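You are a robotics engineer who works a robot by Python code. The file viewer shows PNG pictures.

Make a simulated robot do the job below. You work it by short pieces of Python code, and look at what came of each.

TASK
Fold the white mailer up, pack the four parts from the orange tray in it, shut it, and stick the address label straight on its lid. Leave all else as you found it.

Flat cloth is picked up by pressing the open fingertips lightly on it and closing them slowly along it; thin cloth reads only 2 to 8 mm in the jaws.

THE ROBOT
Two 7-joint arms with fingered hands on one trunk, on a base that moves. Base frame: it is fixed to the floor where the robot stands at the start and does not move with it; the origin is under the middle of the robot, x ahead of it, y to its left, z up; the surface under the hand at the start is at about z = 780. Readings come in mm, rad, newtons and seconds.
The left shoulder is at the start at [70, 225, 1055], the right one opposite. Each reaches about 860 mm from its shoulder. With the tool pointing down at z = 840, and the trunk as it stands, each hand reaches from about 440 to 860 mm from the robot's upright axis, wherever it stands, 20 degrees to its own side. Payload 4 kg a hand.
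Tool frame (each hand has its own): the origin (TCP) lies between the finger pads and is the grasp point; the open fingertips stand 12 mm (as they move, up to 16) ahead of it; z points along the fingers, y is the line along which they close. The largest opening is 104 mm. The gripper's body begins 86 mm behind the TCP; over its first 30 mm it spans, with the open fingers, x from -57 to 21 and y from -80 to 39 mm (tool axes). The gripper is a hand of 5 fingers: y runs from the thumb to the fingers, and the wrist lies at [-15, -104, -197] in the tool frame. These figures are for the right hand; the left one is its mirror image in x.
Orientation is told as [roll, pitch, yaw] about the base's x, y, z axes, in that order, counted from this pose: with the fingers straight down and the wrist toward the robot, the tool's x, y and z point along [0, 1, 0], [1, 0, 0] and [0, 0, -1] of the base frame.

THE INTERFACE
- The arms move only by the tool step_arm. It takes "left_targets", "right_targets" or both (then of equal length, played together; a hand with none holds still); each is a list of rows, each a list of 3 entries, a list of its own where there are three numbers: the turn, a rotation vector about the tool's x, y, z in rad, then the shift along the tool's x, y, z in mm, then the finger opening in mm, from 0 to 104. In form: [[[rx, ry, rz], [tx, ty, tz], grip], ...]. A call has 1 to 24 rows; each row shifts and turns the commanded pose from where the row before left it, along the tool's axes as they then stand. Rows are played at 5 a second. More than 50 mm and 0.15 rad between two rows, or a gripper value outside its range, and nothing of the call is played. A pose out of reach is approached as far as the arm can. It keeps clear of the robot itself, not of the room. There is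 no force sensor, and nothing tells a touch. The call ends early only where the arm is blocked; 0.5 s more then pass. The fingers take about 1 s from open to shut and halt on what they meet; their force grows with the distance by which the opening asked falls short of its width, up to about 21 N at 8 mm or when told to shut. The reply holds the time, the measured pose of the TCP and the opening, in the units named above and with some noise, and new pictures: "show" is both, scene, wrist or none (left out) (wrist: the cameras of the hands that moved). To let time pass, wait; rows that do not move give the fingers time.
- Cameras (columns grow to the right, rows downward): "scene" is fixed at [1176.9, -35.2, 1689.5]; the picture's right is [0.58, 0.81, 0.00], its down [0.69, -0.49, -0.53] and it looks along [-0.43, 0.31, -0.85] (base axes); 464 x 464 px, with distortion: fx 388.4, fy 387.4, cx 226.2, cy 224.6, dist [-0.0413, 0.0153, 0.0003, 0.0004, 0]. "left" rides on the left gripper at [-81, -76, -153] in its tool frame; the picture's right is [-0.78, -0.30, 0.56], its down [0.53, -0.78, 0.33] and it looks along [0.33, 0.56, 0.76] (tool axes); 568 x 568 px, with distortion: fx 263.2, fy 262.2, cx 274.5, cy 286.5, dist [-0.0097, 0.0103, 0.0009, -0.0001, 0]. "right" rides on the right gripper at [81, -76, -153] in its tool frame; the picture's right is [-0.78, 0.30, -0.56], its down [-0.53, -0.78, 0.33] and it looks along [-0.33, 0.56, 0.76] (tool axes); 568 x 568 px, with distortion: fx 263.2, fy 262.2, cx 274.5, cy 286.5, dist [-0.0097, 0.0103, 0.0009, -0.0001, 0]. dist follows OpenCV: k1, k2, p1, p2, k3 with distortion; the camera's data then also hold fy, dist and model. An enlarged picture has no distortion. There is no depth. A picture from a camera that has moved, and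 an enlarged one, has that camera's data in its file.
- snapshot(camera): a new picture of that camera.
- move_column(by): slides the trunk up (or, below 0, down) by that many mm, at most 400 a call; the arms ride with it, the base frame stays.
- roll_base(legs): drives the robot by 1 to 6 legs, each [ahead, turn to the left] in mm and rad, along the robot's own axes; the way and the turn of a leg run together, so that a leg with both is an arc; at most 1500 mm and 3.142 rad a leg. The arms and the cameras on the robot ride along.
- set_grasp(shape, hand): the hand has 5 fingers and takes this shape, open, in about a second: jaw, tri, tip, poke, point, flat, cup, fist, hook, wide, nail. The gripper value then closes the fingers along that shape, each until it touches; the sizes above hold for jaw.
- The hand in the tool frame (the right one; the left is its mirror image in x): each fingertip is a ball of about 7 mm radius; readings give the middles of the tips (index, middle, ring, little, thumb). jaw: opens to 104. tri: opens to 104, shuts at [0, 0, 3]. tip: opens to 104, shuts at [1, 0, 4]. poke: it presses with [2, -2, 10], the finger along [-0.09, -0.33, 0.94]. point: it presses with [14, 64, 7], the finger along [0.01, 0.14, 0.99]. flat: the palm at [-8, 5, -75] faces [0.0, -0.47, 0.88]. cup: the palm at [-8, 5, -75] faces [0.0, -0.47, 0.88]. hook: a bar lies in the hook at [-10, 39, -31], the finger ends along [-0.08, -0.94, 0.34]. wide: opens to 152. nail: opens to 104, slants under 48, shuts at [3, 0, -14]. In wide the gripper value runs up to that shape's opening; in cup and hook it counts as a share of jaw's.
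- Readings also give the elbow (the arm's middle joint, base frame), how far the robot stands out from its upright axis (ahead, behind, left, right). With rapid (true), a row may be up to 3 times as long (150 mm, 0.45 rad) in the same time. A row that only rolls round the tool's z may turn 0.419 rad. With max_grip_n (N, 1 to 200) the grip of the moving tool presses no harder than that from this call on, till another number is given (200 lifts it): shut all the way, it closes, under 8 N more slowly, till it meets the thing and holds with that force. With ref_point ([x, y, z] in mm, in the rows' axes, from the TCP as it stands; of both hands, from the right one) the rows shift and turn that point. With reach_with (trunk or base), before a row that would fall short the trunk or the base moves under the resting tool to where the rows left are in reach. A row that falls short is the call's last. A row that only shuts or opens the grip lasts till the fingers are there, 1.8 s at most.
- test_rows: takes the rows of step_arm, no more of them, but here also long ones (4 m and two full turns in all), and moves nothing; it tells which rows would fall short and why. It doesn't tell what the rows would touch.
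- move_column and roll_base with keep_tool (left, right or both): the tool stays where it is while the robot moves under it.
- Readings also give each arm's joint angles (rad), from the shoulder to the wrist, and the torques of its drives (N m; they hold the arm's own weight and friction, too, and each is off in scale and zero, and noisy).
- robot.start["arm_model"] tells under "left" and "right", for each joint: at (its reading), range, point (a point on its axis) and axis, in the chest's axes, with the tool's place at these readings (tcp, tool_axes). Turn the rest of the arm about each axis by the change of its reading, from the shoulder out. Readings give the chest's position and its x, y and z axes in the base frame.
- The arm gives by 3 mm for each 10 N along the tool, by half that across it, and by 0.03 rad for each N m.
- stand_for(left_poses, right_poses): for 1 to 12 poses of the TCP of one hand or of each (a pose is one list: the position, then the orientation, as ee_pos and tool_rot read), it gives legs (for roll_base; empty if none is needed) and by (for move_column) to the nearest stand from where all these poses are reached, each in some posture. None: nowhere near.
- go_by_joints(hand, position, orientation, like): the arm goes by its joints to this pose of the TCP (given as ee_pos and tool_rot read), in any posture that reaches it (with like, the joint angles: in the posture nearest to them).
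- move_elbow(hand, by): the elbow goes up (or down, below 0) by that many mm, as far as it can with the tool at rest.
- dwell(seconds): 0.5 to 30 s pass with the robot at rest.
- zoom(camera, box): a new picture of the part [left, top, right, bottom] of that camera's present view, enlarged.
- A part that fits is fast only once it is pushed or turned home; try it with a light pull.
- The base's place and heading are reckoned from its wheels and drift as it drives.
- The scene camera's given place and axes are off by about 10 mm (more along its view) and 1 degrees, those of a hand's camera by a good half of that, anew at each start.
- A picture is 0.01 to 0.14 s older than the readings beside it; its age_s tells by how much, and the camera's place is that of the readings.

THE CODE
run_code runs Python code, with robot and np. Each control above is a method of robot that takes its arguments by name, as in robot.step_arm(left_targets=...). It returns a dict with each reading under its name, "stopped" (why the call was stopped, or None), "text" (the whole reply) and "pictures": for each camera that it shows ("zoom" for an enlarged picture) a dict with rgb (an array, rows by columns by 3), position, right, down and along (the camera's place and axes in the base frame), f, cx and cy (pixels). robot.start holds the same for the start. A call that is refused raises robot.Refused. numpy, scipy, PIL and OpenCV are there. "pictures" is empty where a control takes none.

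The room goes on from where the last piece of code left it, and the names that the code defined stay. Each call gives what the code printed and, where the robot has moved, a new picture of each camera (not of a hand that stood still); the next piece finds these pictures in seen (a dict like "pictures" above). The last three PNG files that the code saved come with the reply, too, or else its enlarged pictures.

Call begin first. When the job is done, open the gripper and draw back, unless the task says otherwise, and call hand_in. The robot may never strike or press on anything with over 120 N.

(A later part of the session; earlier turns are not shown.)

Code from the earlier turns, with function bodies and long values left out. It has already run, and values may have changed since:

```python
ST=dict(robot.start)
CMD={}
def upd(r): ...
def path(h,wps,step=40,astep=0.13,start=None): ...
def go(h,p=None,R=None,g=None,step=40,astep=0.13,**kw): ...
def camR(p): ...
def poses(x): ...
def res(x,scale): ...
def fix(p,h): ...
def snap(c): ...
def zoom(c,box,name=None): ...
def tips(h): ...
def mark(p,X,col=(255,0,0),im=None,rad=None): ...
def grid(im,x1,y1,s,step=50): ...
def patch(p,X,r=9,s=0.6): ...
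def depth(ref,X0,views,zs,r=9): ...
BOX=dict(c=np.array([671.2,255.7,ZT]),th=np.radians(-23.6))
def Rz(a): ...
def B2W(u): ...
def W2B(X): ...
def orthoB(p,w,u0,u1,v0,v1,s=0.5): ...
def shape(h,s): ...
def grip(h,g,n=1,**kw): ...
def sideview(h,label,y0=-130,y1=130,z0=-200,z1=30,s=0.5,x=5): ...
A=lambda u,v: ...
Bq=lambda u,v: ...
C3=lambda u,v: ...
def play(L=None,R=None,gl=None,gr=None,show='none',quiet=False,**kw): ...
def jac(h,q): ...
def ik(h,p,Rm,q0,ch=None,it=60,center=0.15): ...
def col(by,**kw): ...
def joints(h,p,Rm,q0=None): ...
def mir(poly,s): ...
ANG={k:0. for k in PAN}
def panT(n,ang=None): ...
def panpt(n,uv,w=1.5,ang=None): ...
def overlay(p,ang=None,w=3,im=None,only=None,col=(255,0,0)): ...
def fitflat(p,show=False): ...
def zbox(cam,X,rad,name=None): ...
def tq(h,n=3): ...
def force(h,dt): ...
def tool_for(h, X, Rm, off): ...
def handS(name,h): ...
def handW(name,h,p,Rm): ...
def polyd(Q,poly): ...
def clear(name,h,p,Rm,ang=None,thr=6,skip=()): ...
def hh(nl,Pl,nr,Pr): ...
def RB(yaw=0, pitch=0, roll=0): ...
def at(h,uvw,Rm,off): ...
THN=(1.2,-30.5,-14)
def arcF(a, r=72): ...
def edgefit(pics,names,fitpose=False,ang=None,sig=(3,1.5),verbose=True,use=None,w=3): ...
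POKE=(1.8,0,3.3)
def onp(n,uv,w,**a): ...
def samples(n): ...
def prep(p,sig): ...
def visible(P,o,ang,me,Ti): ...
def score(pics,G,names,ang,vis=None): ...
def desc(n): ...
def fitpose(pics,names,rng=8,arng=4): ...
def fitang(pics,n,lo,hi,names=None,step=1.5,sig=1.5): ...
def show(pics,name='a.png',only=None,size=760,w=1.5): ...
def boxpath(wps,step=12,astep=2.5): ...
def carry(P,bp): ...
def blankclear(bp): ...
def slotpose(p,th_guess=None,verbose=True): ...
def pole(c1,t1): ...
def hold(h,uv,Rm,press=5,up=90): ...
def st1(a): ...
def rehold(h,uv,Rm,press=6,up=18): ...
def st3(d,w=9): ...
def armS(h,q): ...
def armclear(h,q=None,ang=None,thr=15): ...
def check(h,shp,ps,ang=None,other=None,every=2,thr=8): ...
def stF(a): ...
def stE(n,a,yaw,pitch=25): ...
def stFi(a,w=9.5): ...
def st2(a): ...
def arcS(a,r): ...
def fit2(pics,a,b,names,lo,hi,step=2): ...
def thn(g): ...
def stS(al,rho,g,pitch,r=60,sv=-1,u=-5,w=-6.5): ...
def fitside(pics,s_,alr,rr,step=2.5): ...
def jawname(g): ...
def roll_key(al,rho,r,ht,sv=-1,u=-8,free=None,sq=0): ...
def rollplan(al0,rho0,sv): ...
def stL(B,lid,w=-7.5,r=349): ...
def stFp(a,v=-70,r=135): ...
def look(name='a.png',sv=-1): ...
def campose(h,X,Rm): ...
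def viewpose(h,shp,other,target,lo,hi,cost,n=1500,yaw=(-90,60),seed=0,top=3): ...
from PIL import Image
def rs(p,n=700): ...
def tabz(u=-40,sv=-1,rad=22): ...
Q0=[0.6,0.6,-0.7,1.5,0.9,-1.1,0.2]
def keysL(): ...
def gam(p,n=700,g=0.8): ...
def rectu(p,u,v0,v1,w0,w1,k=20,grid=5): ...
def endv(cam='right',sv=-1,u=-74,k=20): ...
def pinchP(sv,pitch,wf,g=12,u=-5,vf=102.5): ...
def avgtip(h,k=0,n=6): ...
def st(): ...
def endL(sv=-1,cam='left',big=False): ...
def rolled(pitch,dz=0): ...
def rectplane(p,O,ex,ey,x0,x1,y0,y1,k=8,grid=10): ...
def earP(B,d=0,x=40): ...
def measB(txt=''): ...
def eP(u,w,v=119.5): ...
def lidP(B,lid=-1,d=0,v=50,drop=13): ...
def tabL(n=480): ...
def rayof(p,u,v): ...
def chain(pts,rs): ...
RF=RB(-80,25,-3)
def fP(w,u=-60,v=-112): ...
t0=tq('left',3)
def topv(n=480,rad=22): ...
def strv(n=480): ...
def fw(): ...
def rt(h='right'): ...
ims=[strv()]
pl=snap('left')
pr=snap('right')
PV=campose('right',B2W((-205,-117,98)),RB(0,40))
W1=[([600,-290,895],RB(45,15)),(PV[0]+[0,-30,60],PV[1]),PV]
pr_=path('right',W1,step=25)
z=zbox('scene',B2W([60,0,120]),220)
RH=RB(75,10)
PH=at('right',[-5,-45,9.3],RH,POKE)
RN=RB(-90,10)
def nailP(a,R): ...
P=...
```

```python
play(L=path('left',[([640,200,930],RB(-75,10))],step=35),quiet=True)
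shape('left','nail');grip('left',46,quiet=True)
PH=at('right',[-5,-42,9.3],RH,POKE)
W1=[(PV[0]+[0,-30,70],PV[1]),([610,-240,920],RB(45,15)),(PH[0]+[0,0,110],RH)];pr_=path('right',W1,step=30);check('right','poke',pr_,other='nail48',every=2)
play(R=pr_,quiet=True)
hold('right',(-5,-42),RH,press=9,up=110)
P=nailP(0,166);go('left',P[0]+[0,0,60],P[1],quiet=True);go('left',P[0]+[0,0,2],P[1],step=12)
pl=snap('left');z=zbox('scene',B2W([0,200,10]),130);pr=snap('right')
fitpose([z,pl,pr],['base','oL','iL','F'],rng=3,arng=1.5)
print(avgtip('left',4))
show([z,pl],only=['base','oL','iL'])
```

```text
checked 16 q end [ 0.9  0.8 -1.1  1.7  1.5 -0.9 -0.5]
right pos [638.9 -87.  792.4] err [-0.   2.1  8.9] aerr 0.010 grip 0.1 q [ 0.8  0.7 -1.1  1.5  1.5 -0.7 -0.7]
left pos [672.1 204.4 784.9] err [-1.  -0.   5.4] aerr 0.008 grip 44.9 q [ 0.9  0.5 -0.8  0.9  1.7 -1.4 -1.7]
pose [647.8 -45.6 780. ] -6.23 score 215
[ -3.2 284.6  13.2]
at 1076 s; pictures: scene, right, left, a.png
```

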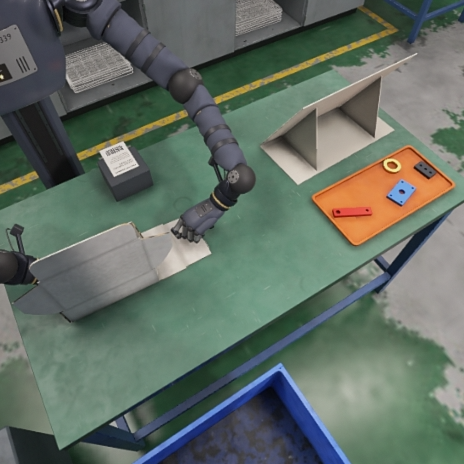

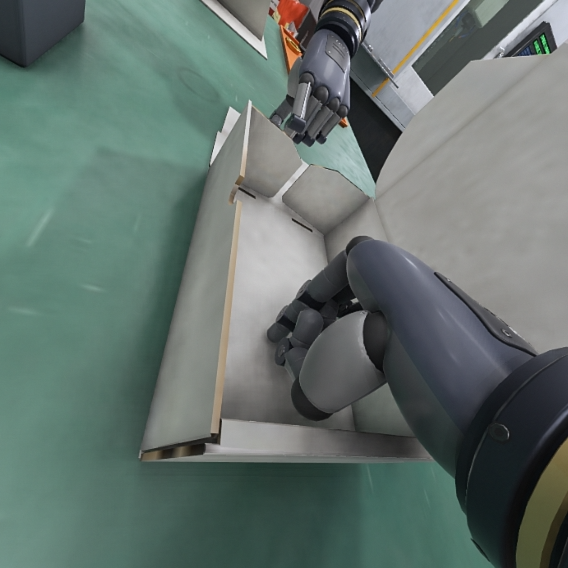

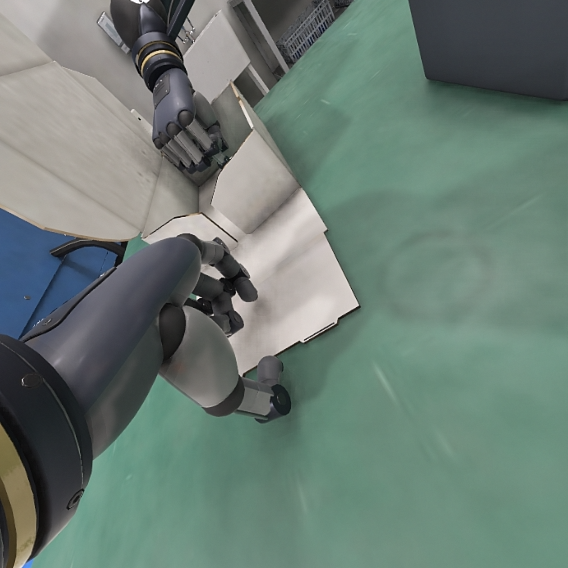

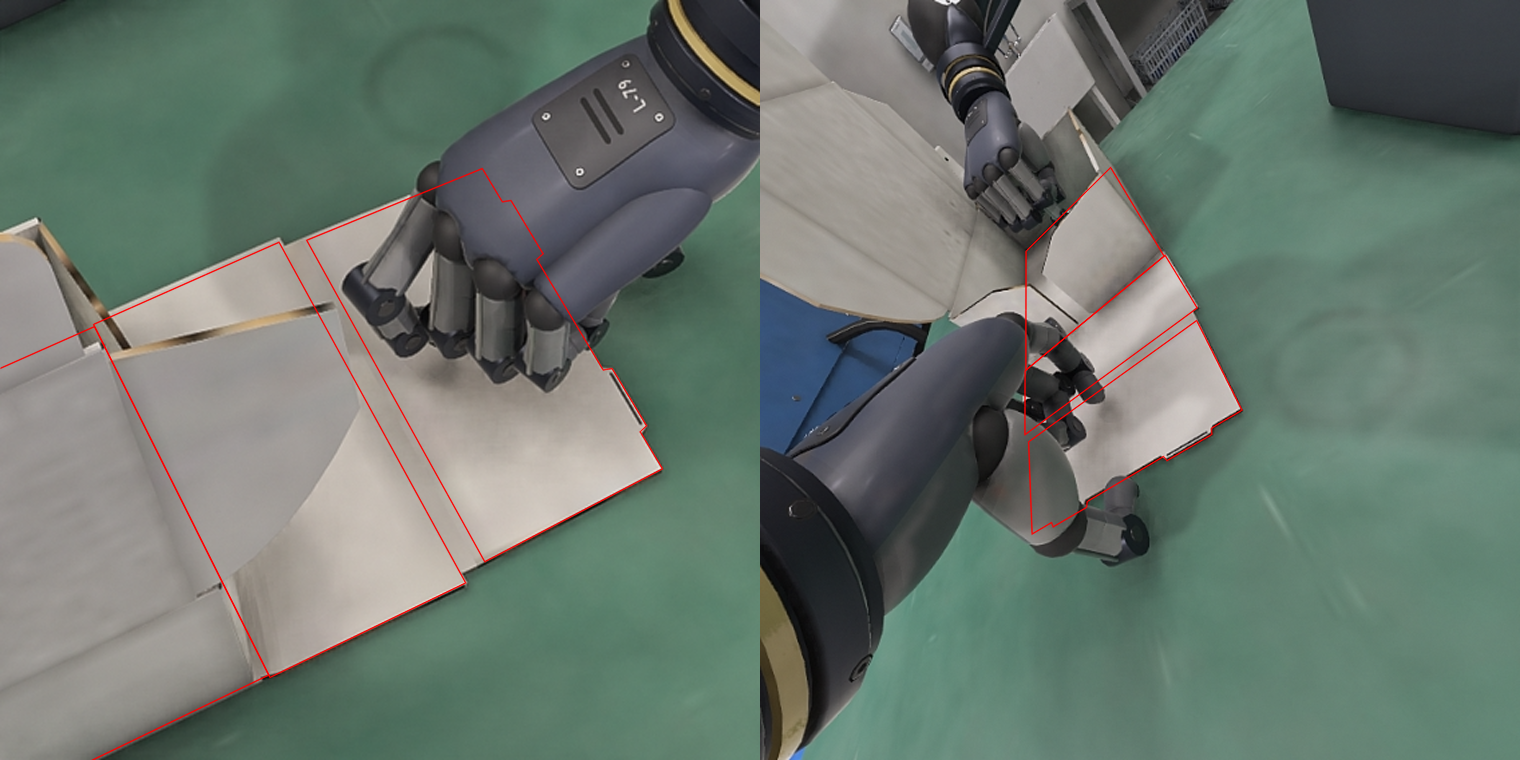

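```python
go('left',P[0]+[0,0,8],P[1],quiet=True);t0=tq('left',4);print(avgtip('left',4,3))
for dz in (2,-1,-4,-7):
    go('left',P[0]+[0,0,dz],P[1],step=2,quiet=True);T=avgtip('left',4,3);F=force('left',tq('left',3)-t0);print(dz,T,F.round(1))
    if F[2]<-1.5 or T[2]<5.5: break
DZ=dz
Image.fromarray(np.hstack([gam(zbox('left',B2W([-3,275,5]),25),600),gam(zbox('scene',B2W([-3,275,5]),40),600)])).save('a.png')
```

```text
[ -2.2 283.6  18.2]
2 [ -2.5 282.7  12.3] [ 0.  -0.2  0.4]
-1 [ -3.8 284.9   8.2] [-0.3 -0.1  0.3]
-4 [ -3.5 284.1   8.6] [ 0.2 -0.2 -3.2]
at 1086 s; pictures: scene, left, a.png
```

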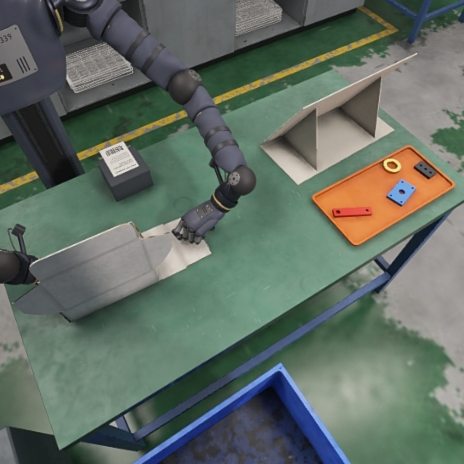

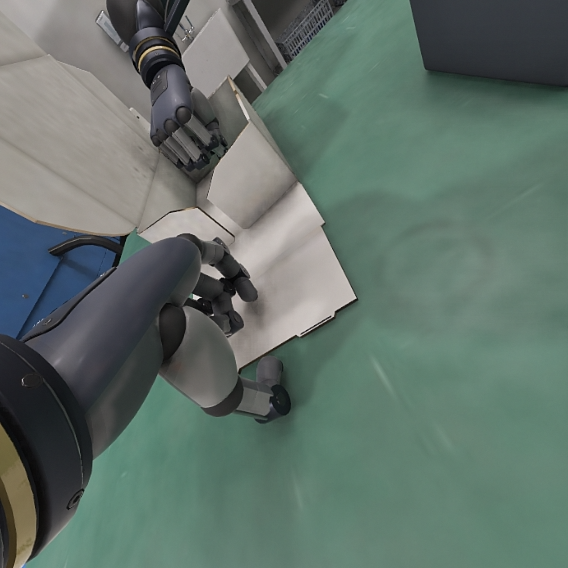

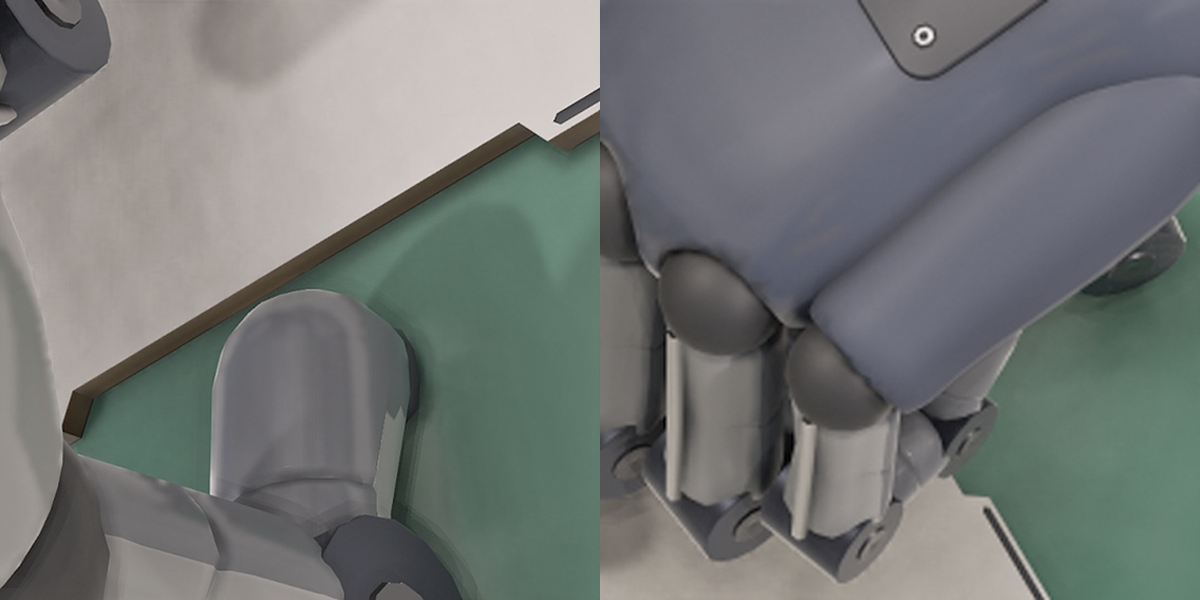

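```python
DZ=-2.3
def nP(a,R): P=nailP(a,R);return (P[0]+[0,0,DZ*max(0,1-a/30)],P[1])
go('left',*nP(0,165),quiet=True)
for R in (158,155,152,150,148,146,144):
    go('left',*nP(0,R),step=2,quiet=True);T=avgtip('left',4,2);F=force('left',tq('left',3)-t0)@Rz(BOX['th']);print(R,T,F.round(1))
    if F[1]<-6.5: break
RP=R
Image.fromarray(np.hstack([gam(zbox('left',B2W([-3,272,5]),25),600),gam(zbox('scene',B2W([-3,275,5]),60),600)])).save('a.png')
```

```text
158 [ -3.4 278.3   7.9] [ 0.1 -1.4 -2.6]
155 [ -3.4 276.7   8.7] [-1. -3. -2.]
152 [ -3.9 275.7   8.4] [-1.1 -6.6 -3.6]
at 1094 s; pictures: scene, left, a.png
```

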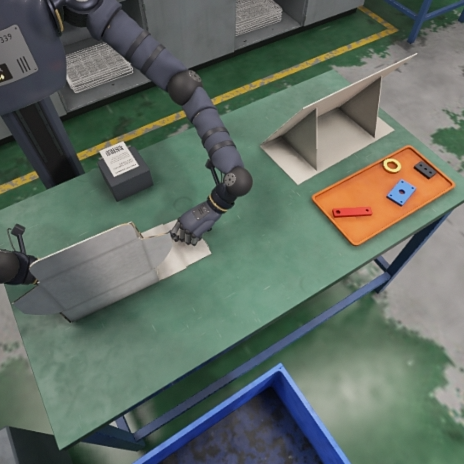

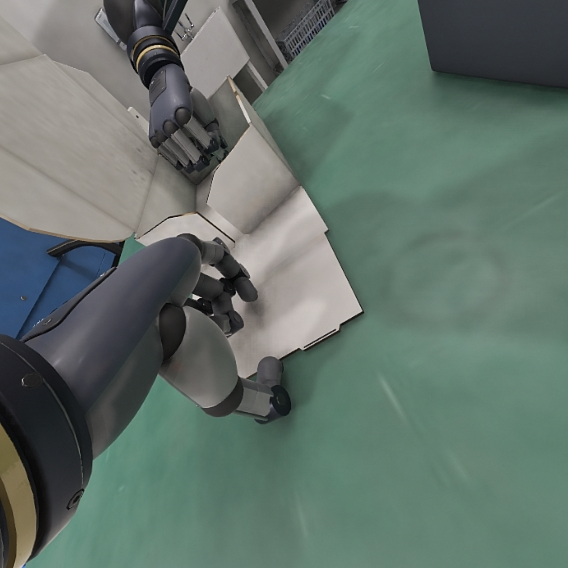

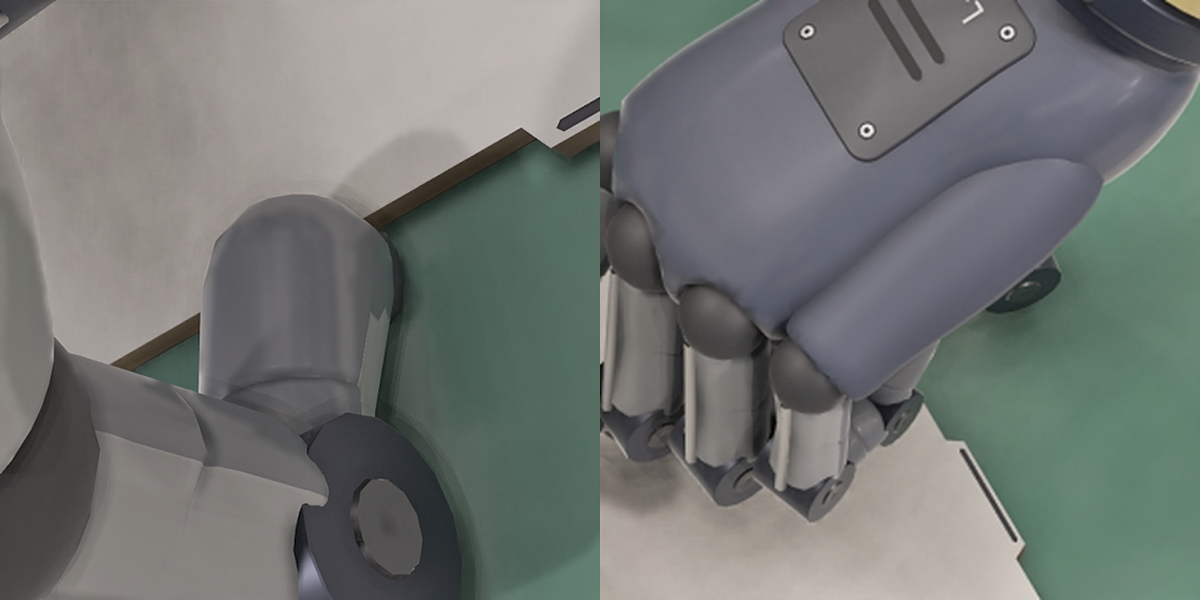

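```python
RP=149.5
go('left',*nP(0,RP),step=2,quiet=True)
play(L=[nP(a,RP) for a in (0.5,1,1.5,2,3,4,5,6.5,8,10,12)],quiet=True)
print(avgtip('left',4,2),(force('left',tq('left',3)-t0)@Rz(BOX['th'])).round(1))
Image.fromarray(np.hstack([gam(zbox('left',B2W([-3,265,30]),45),600),gam(zbox('scene',B2W([-3,235,20]),90),600)])).save('a.png')
```

```text
[ -3.5 265.5  39.4] [ 1.5 -4.7 -0.7]
at 1099 s; pictures: scene, left, a.png
```

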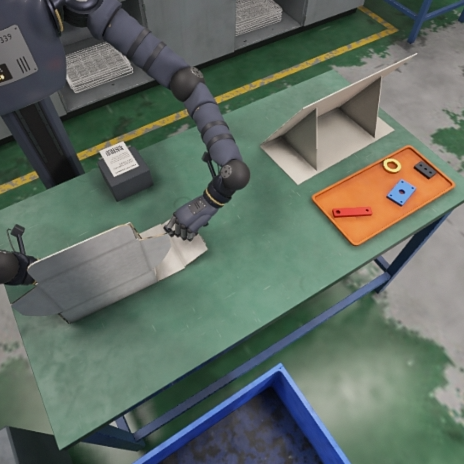

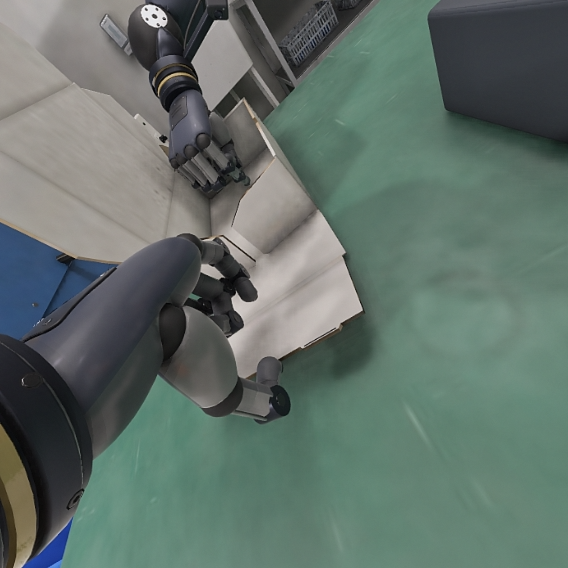

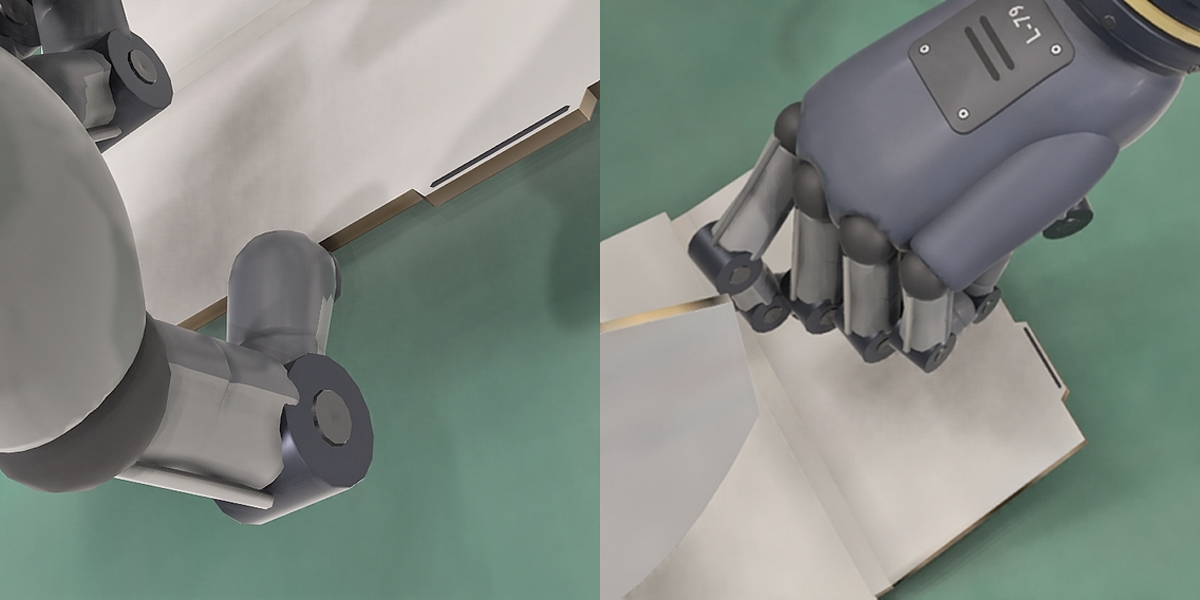

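```python
def fitL(alr,rr):
    pl=snap('left');z=zbox('scene',B2W([0,170,50]),150);pr=snap('right');fitside([z,pl,pr],'L',alr,rr);return z,pl
fitL((0,15),(0,40))
for a,R in ((20,146),(28,142),(36,139)):
    a0=a-8;R0_=R+3.5
    play(L=[nP(a0+8*t,R0_-3.5*t) for t in (0.25,0.5,0.75,1)],quiet=True)
    print(a,avgtip('left',4,2),(force('left',tq('left',3)-t0)@Rz(BOX['th'])).round(1));z,pl=fitL((0,40),(0,70))
show([z,pl],only=['oL','iL','sL'])
```

```text
outer 5.0 rho 12.5 score 93
20 [ -3.6 257.4  57.5] [ 0.1 -5.4 -1.1]
outer 7.5 rho 25.0 score 81
28 [ -3.5 240.6  76.8] [ 0.8 -0.7  0.2]
outer 0.0 rho 2.5 score 94
36 [ -4.5 227.9  92. ] [ 1.2 -0.7  0.1]
outer 0.0 rho 2.5 score 112
at 1108 s; pictures: scene, left, a.png
```

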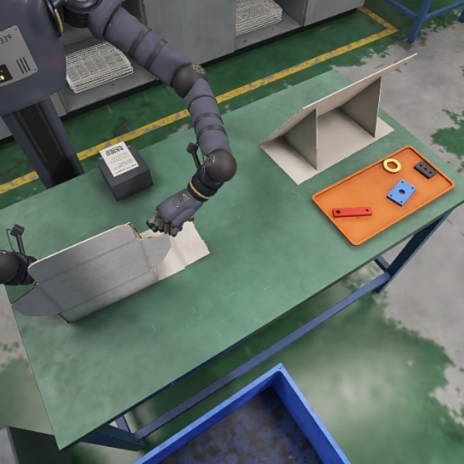

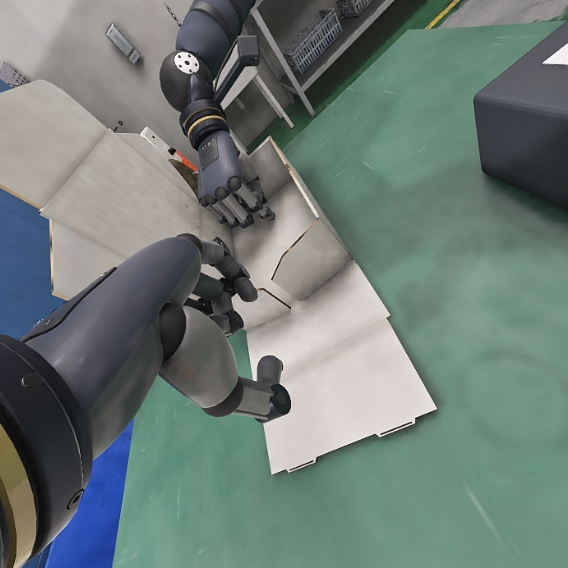

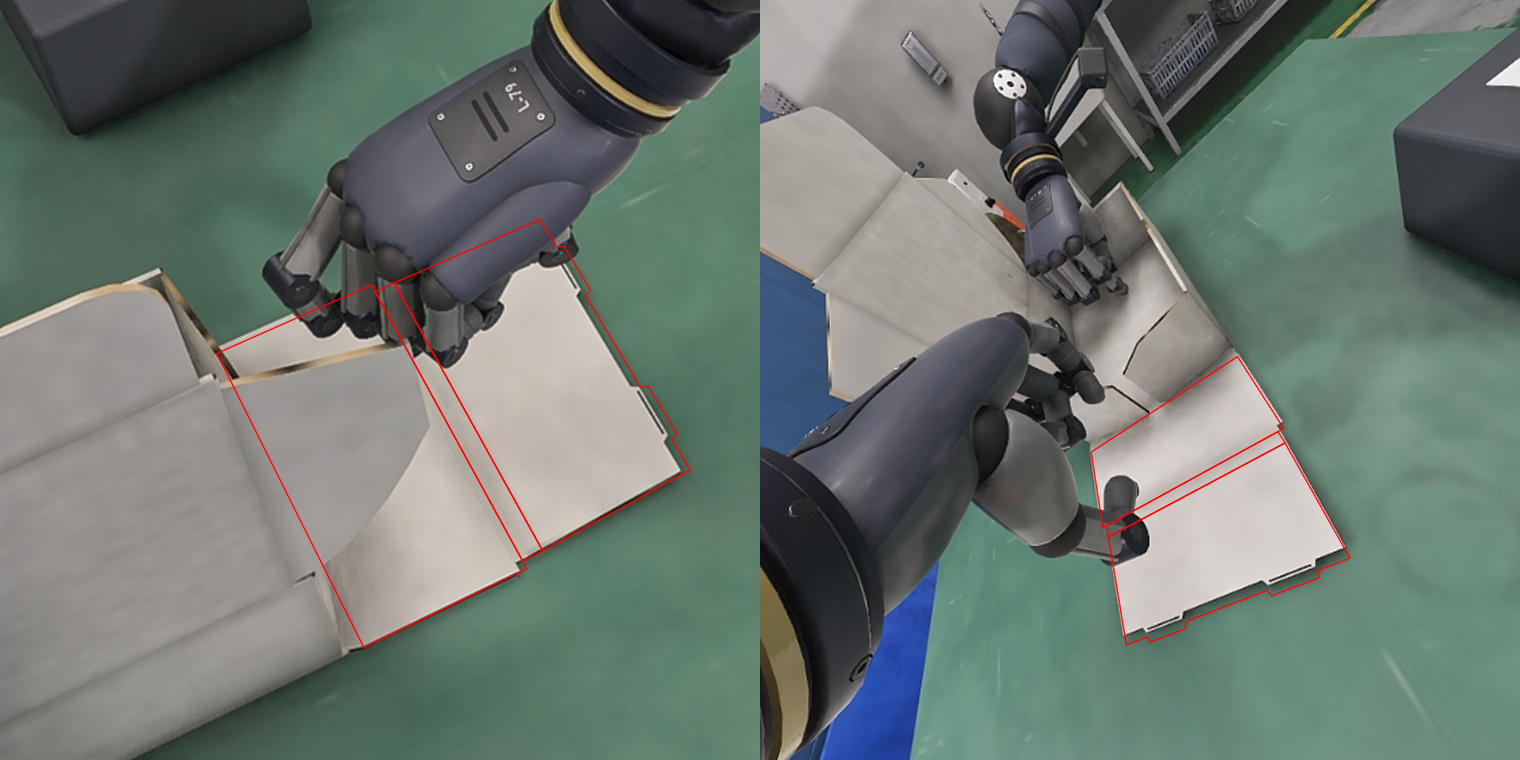

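```python
go('left',*nailP(20,175),quiet=True);go('left',*nP(3,168),step=15,quiet=True)
pl=snap('left');z=zbox('scene',B2W([0,100,30]),220);pr=snap('right')
BOX['c']=BOX['c']+[0,-3,0];ANG.update(oL=0,sL=2,iL=2);fitpose([z,pl,pr],['base','oL','F'],rng=3,arng=1.5);fitside([z,pl],'L',(0,5),(0,12),step=1)
go('left',*nP(0,166),step=3,quiet=True)
for R in (158,155,153,151,149,147):
    go('left',*nP(0,R),step=2,quiet=True);T=avgtip('left',4,2);F=force('left',tq('left',3)-t0)@Rz(BOX['th']);print(R,T,F.round(1))
    if F[1]<-7: break
RP=R
Image.fromarray(np.hstack([gam(zbox('left',B2W([-3,272,5]),25),600),gam(zbox('scene',B2W([-3,275,5]),60),600)])).save('a.png')
```

```text
pose [646.8 -49.1 780. ] -5.96 score 142
outer 0.0 rho 3.0 score 108
158 [ -2.3 277.    6.5] [-0.3 -0.6 -1. ]
155 [ -2.9 275.4   8.2] [-1.4 -2.7 -2.5]
153 [ -3.5 272.4   7.9] [-0.8 -5.6 -3.5]
151 [ -3.7 271.9   8. ] [-1.  -7.5 -1.4]
at 1122 s; pictures: scene, left, a.png
```

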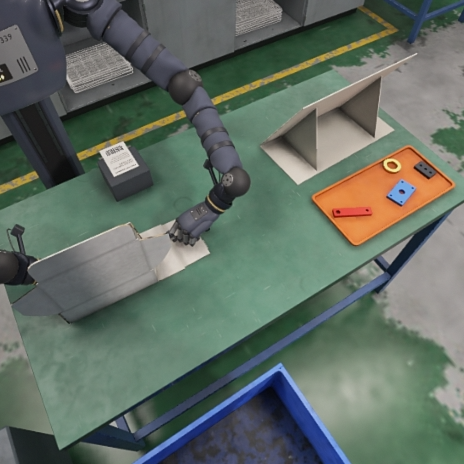

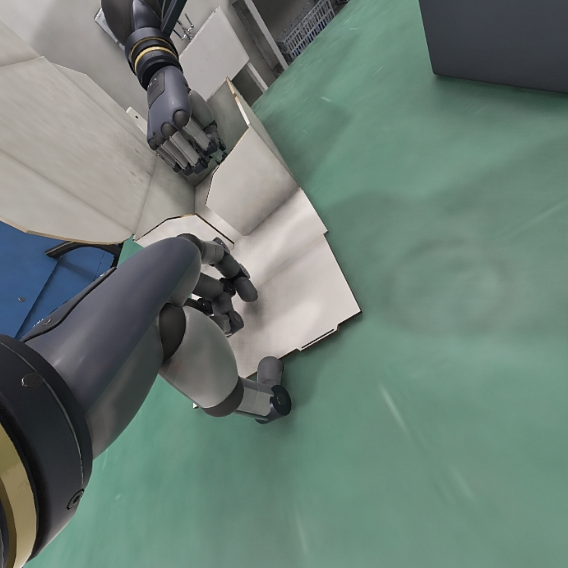

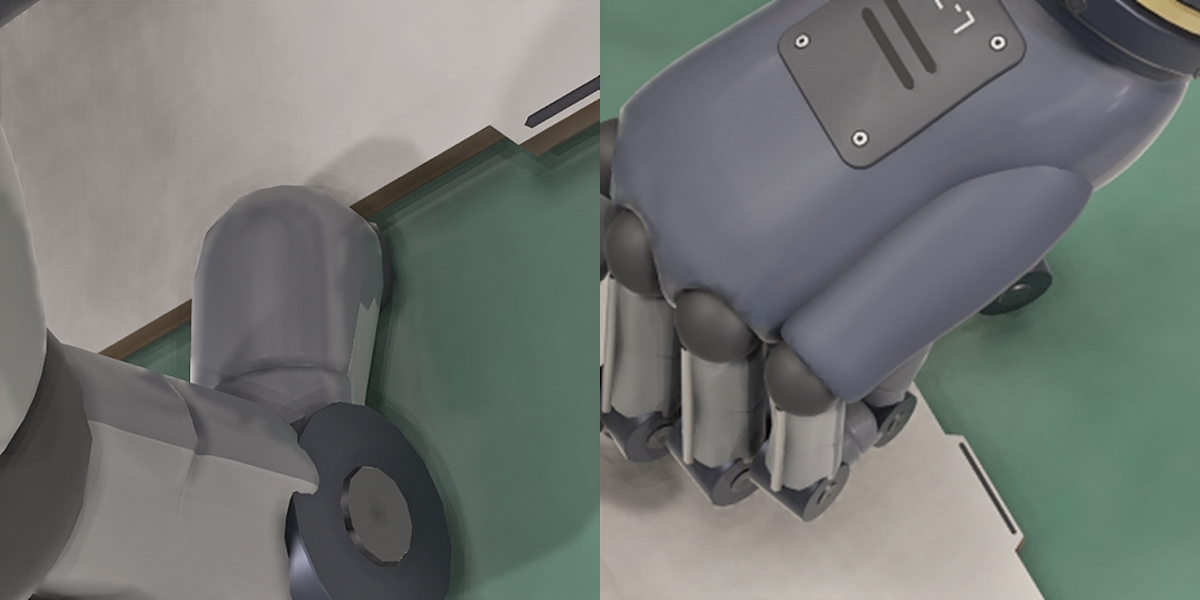

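```python
def nP(a,R,pitch=10):
    X=[-3,119+R*np.cos(np.radians(a))-4.5*np.sin(np.radians(a)),1.5+R*np.sin(np.radians(a))+4.5*np.cos(np.radians(a))+DZ*max(0,1-a/30)];return at('left',X,RB(-90,pitch),THN)
def leg(A,B_,n=6): return [nP(*(np.array(A)+(np.array(B_)-np.array(A))*t)) for t in np.linspace(0,1,n+1)[1:]]
K=[(0,151,10),(0,150,10),(4,149.5,10),(10,148.5,16),(16,146.5,28),(20,145,38)]
q=ST['left_joint angles']
for k in K: q,e,mg,el=ik('left',*nP(*k),q,it=20);print(round(mg,2),clear('nail48','left',*nP(*k),dict(ANG,oL=0,sL=0,iL=0),thr=3),armclear('left',q),end=';')
play(L=leg(K[0],K[1],1)+leg(K[1],K[2],6)+leg(K[2],K[3],5),quiet=True);ims=[]
for A,B_ in zip(K[3:],K[4:]):
    play(L=leg(A,B_),quiet=True);print(B_,avgtip('left',4,2));z,pl=fitL((0,30),(0,60));ims.append(gam(zbox('left',np.array(tips('left'))[4],30),600))
Image.fromarray(np.hstack(ims)).save('a.png')
```

```text
0.63 [('thumb', 'table', -3), ('thumb', 'iL', -6)] [];0.63 [('thumb', 'table', -3), ('thumb', 'iL', -6)] [];0.62 [] [];0.58 [] [];0.47 [] [];0.37 [] [];(16, 146.5, 28) [ -3.4 262.3  48.4]
outer 2.5 rho 35.0 score 124
(20, 145, 38) [ -3.1 256.   57.3]
outer 2.5 rho 40.0 score 106
at 1128 s; pictures: scene, left, a.png
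```

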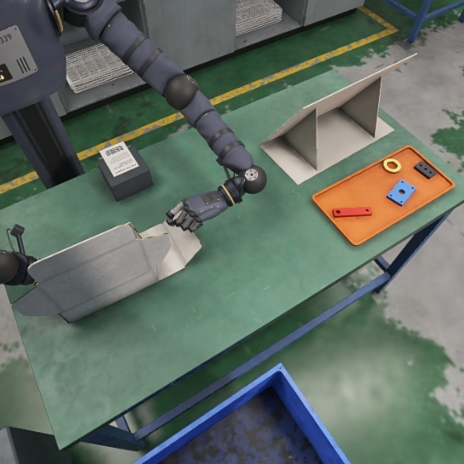

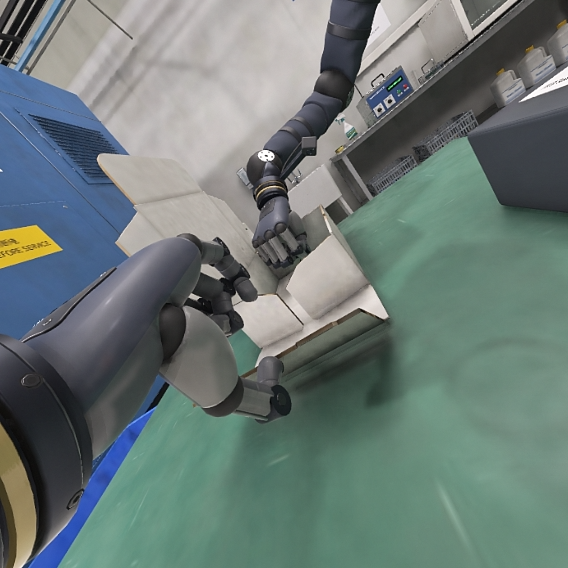

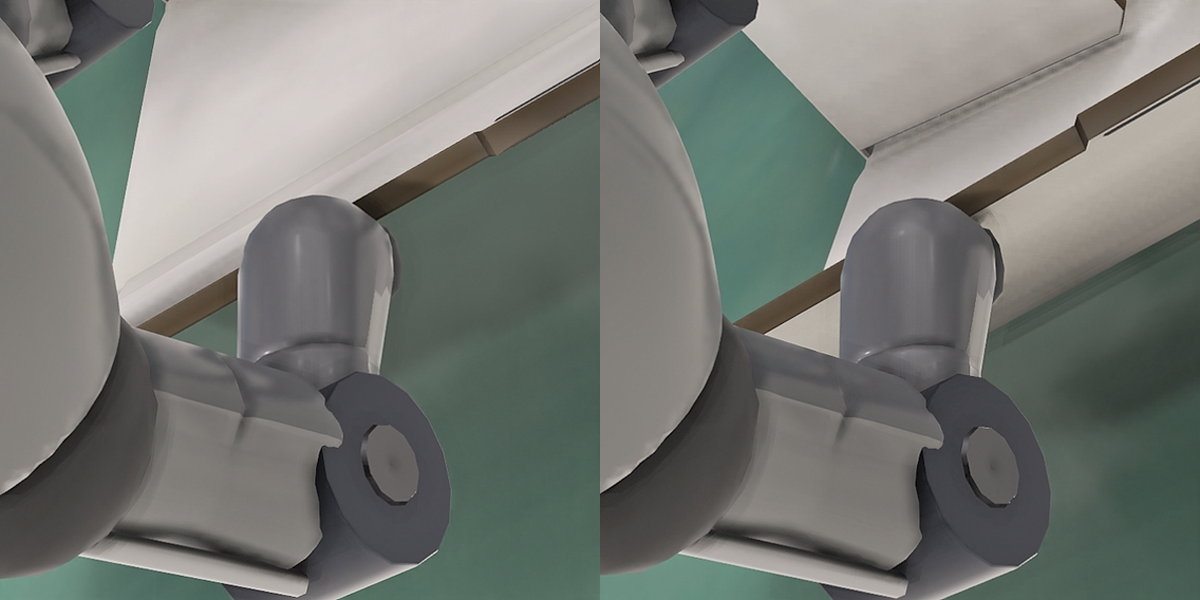

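```python
def cP(a,r,pitch): return at('left',[-3,198+r*np.cos(np.radians(a)),4+r*np.sin(np.radians(a))-2],RB(-90,pitch),THN)
ims=[]
for A,B_ in (((42.6,77,38),(55,75,38)),((55,75,38),(68,72,35)),((68,72,35),(80,68,30))):
    ps=[cP(*(np.array(A)+(np.array(B_)-np.array(A))*t)) for t in np.linspace(0,1,7)[1:]]
    print([c for c in clear('nail48','left',*ps[-1],thr=6) if c[1] not in('iL',)])
    play(L=ps,quiet=True);print(B_,avgtip('left',4,2));z,pl=fitL((0,30),(0,100));ims.append(gam(zbox('left',np.array(tips('left'))[4],40),500))
    if ANG['sL']*2<30: break
Image.fromarray(np.hstack(ims)).save('a.png')
```

```text
[]
(55, 75, 38) [ -3.2 240.9  66.6]
outer 10.0 rho 47.5 score 121
[]
(68, 72, 35) [ -4.6 227.4  71.8]
outer 12.5 rho 55.0 score 114
[]
(80, 68, 30) [ -3.1 209.   73.2]
outer 15.0 rho 67.5 score 113
at 1133 s; pictures: scene, left, a.png
```

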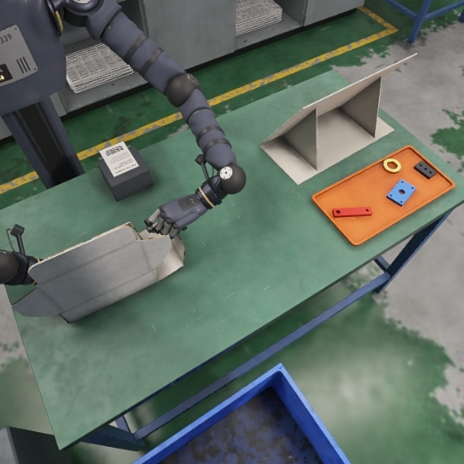

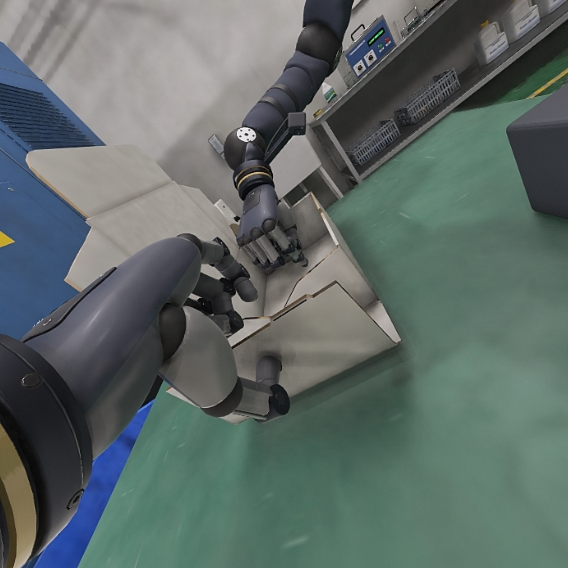

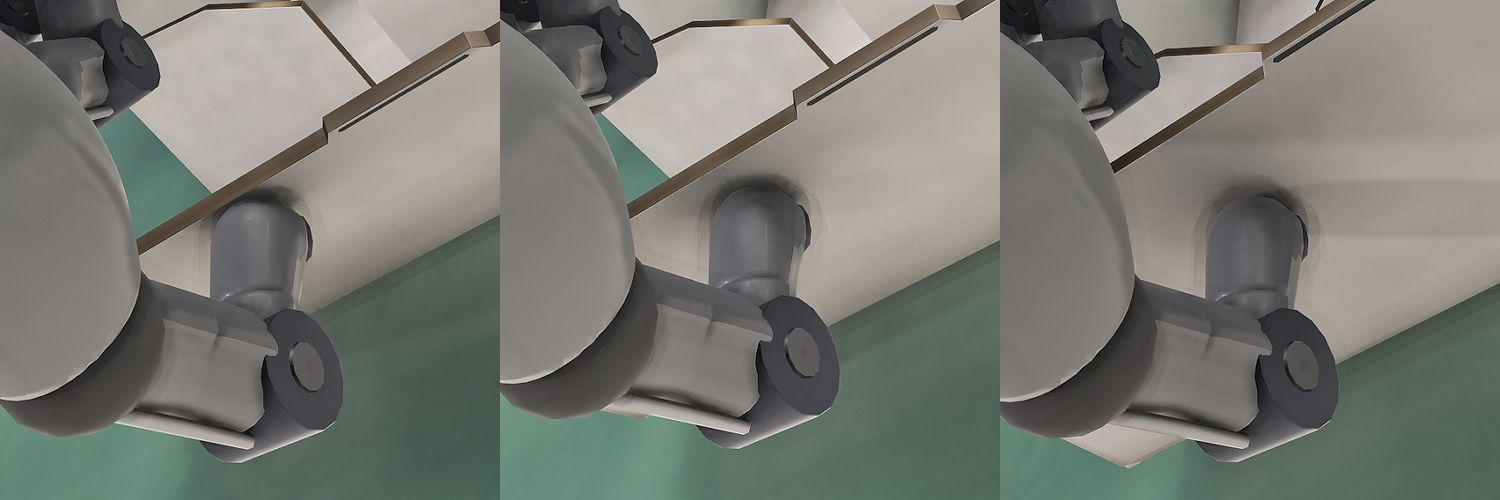

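```python
KS=[stS(al,67.5,46,30,r=52,sv=1,u=-3) for al in np.arange(15,92.1,3.5)]
print(KS[0][0][0]-CMD['left'][0])
check('left','nail48',[k[0] for k in KS],[k[1] for k in KS],other='poke',every=4,thr=-1.5)
play(L=[k[0] for k in KS[:12]],quiet=True);z,pl=fitL((35,70),(45,90))
play(L=[k[0] for k in KS[12:]],quiet=True);z,pl=fitL((70,92),(45,100))
show([snap('right'),pl],only=['oL','iL','sL','eFL','eBL'])
```

```text
[-0.  -0.4  8.1]
checked 23 q end [ 0.8  0.3 -0.8  1.2  1.8 -1.2 -1.3]
outer 67.5 rho 45.0 score 82
outer 87.5 rho 72.5 score 60
at 1139 s; pictures: scene, left, a.png
```

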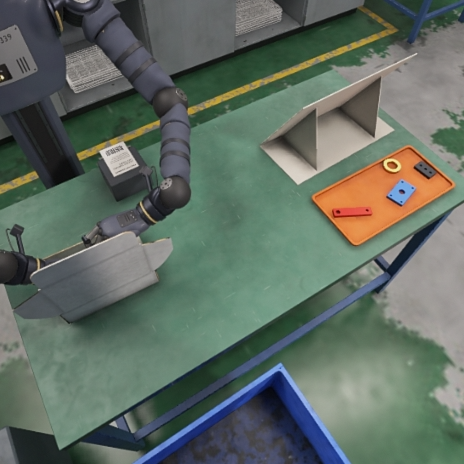

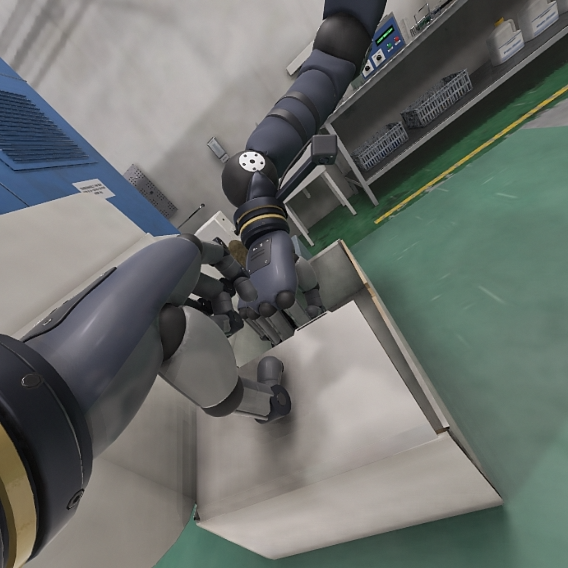

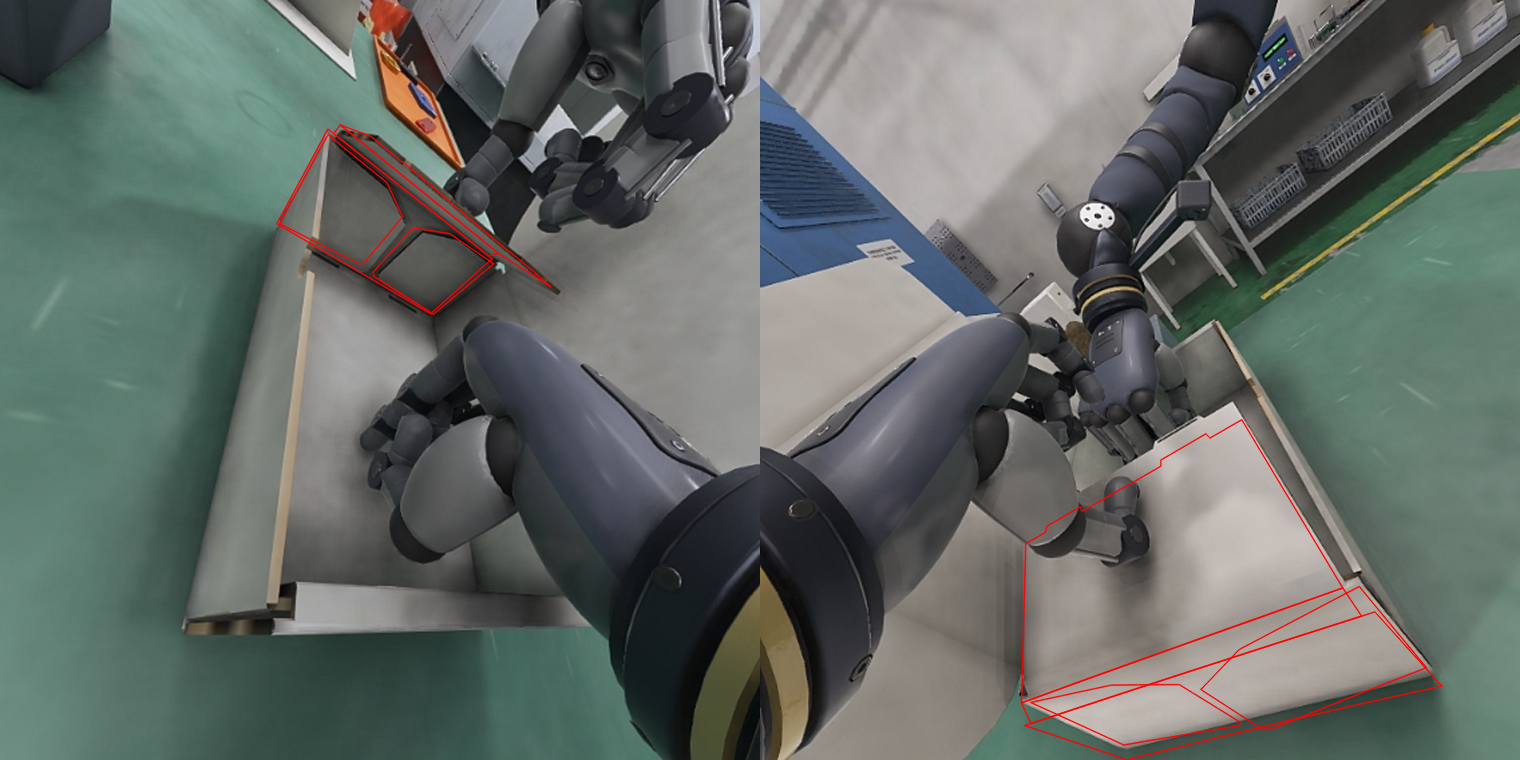

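```python
pl=snap('left');z=zbox('scene',B2W([0,0,80]),230);pr=snap('right')
ANG.update(eFL=90,eBL=90,oL=90);BOX['c']=BOX['c']+[0,-3,0]
fitpose([z,pl,pr],['base','oR','oL','B'],rng=4,arng=1.5)
fitang([z,pr,pl],'F',82,95,names=['F'],step=0.25);fitang([z,pr,pl],'B',82,95,names=['B','lid','tuck','dL','dR'],step=0.25)
Image.fromarray(np.hstack([gam(zbox('right',B2W([-74,-114,70]),15),520),gam(zbox('right',B2W([-45,115,50]),50),520),gam(zbox('left',B2W([-74,116,75]),20),520)])).save('a.png')
```

```text
pose [648.2 -55.2 780. ] -4.70 score 68
F 87 (score 67, next 10 at 95)
B 87 (score 104, next 0 at 0)
at 1139 s; pictures: a.png
```

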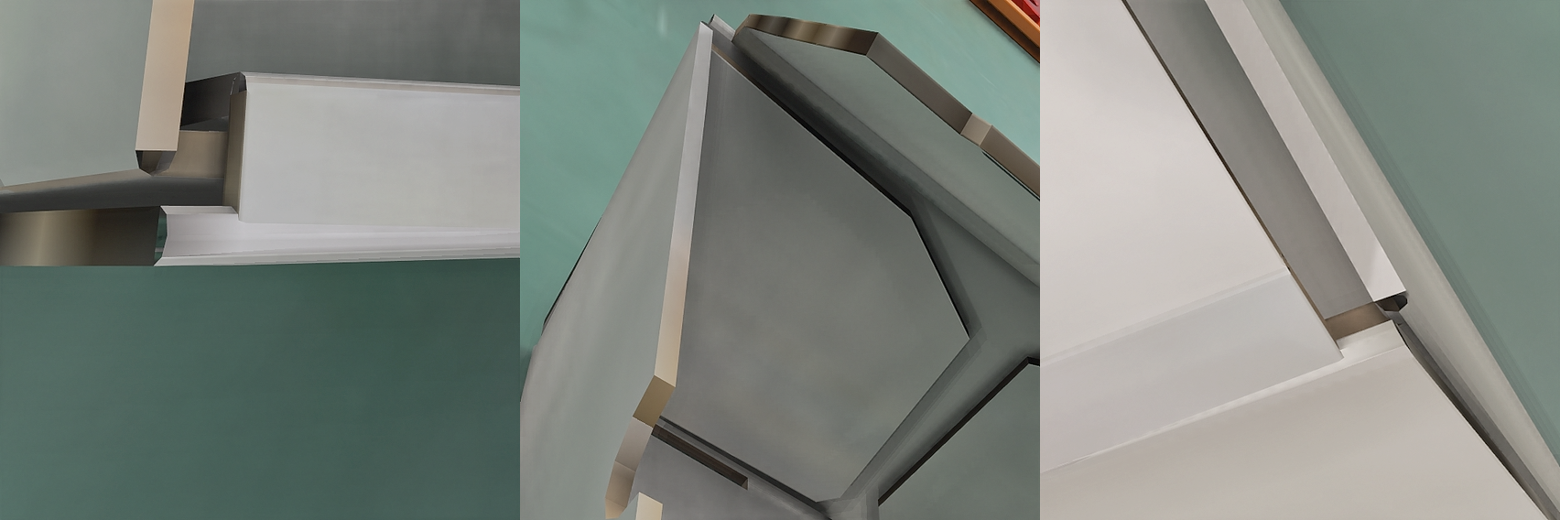

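```python
KS=[stS(90-25*t,70-32*t,46,30,r=52,sv=1,u=-3) for t in np.linspace(0,1.15,12)]
play(L=[k[0] for k in KS[1:]],quiet=True)
go('left',CMD['left'][0]+[0,20,50],quiet=True)
z,pl=fitL((50,88),(20,70));al0,rho0=ANG['oL'],ANG['sL']*2
go('left',CMD['left'][0]+[0,20,30],quiet=True);shape('left','jaw')
KA,KB=rollplan(al0,rho0,1)
for k in KA[::3]+KB[::3]: print(W2B(k[0][0]).round(),round(k[2]),round(k[3]),[c for c in clear(jawname(k[2]),'left',*k[0],k[1],thr=4) if c[1] not in('oL','iL','sL','eFL','eBL')],hh(jawname(k[2]),k[0],'poke',CMD['right']))
show([snap('right'),snap('left')],only=['oL','iL','sL','base'])
```

```text
outer 60.0 rho 27.5 score 86
[ -8. 201. 114.] 30 23 [] (178, 'middle', 'palm')
[ -8. 177. 120.] 38 25 [] (156, 'middle', 'palm')
[ -8. 155. 117.] 50 27 [] (131, 'middle', 'palm')
[ -8. 134. 107.] 62 30 [] (104, 'middle', 'palm')
[ -8. 115.  90.] 75 32 [] (78, 'middle', 'palm')
[ -8. 105.  81.] 72 33 [] (69, 'middle', 'palm')
[-8. 98. 70.] 62 32 [] (64, 'middle', 'palm')
[-8. 97. 62.] 57 24 [] (60, 'middle', 'palm')
[-8. 98. 55.] 51 16 [] (60, 'middle', 'palm')
[ -8. 101.  48.] 43 8 [] (59, 'middle', 'palm')
[ -8. 105.  42.] 33 1 [] (62, 'middle', 'palm')
[ -8. 109.  38.] 23 -4 [] (66, 'middle', 'palm')
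[ -8. 115.  35.] 12 -7 [] (68, 'palm', 'palm')
at 1145 s; pictures: scene, left, a.png
```

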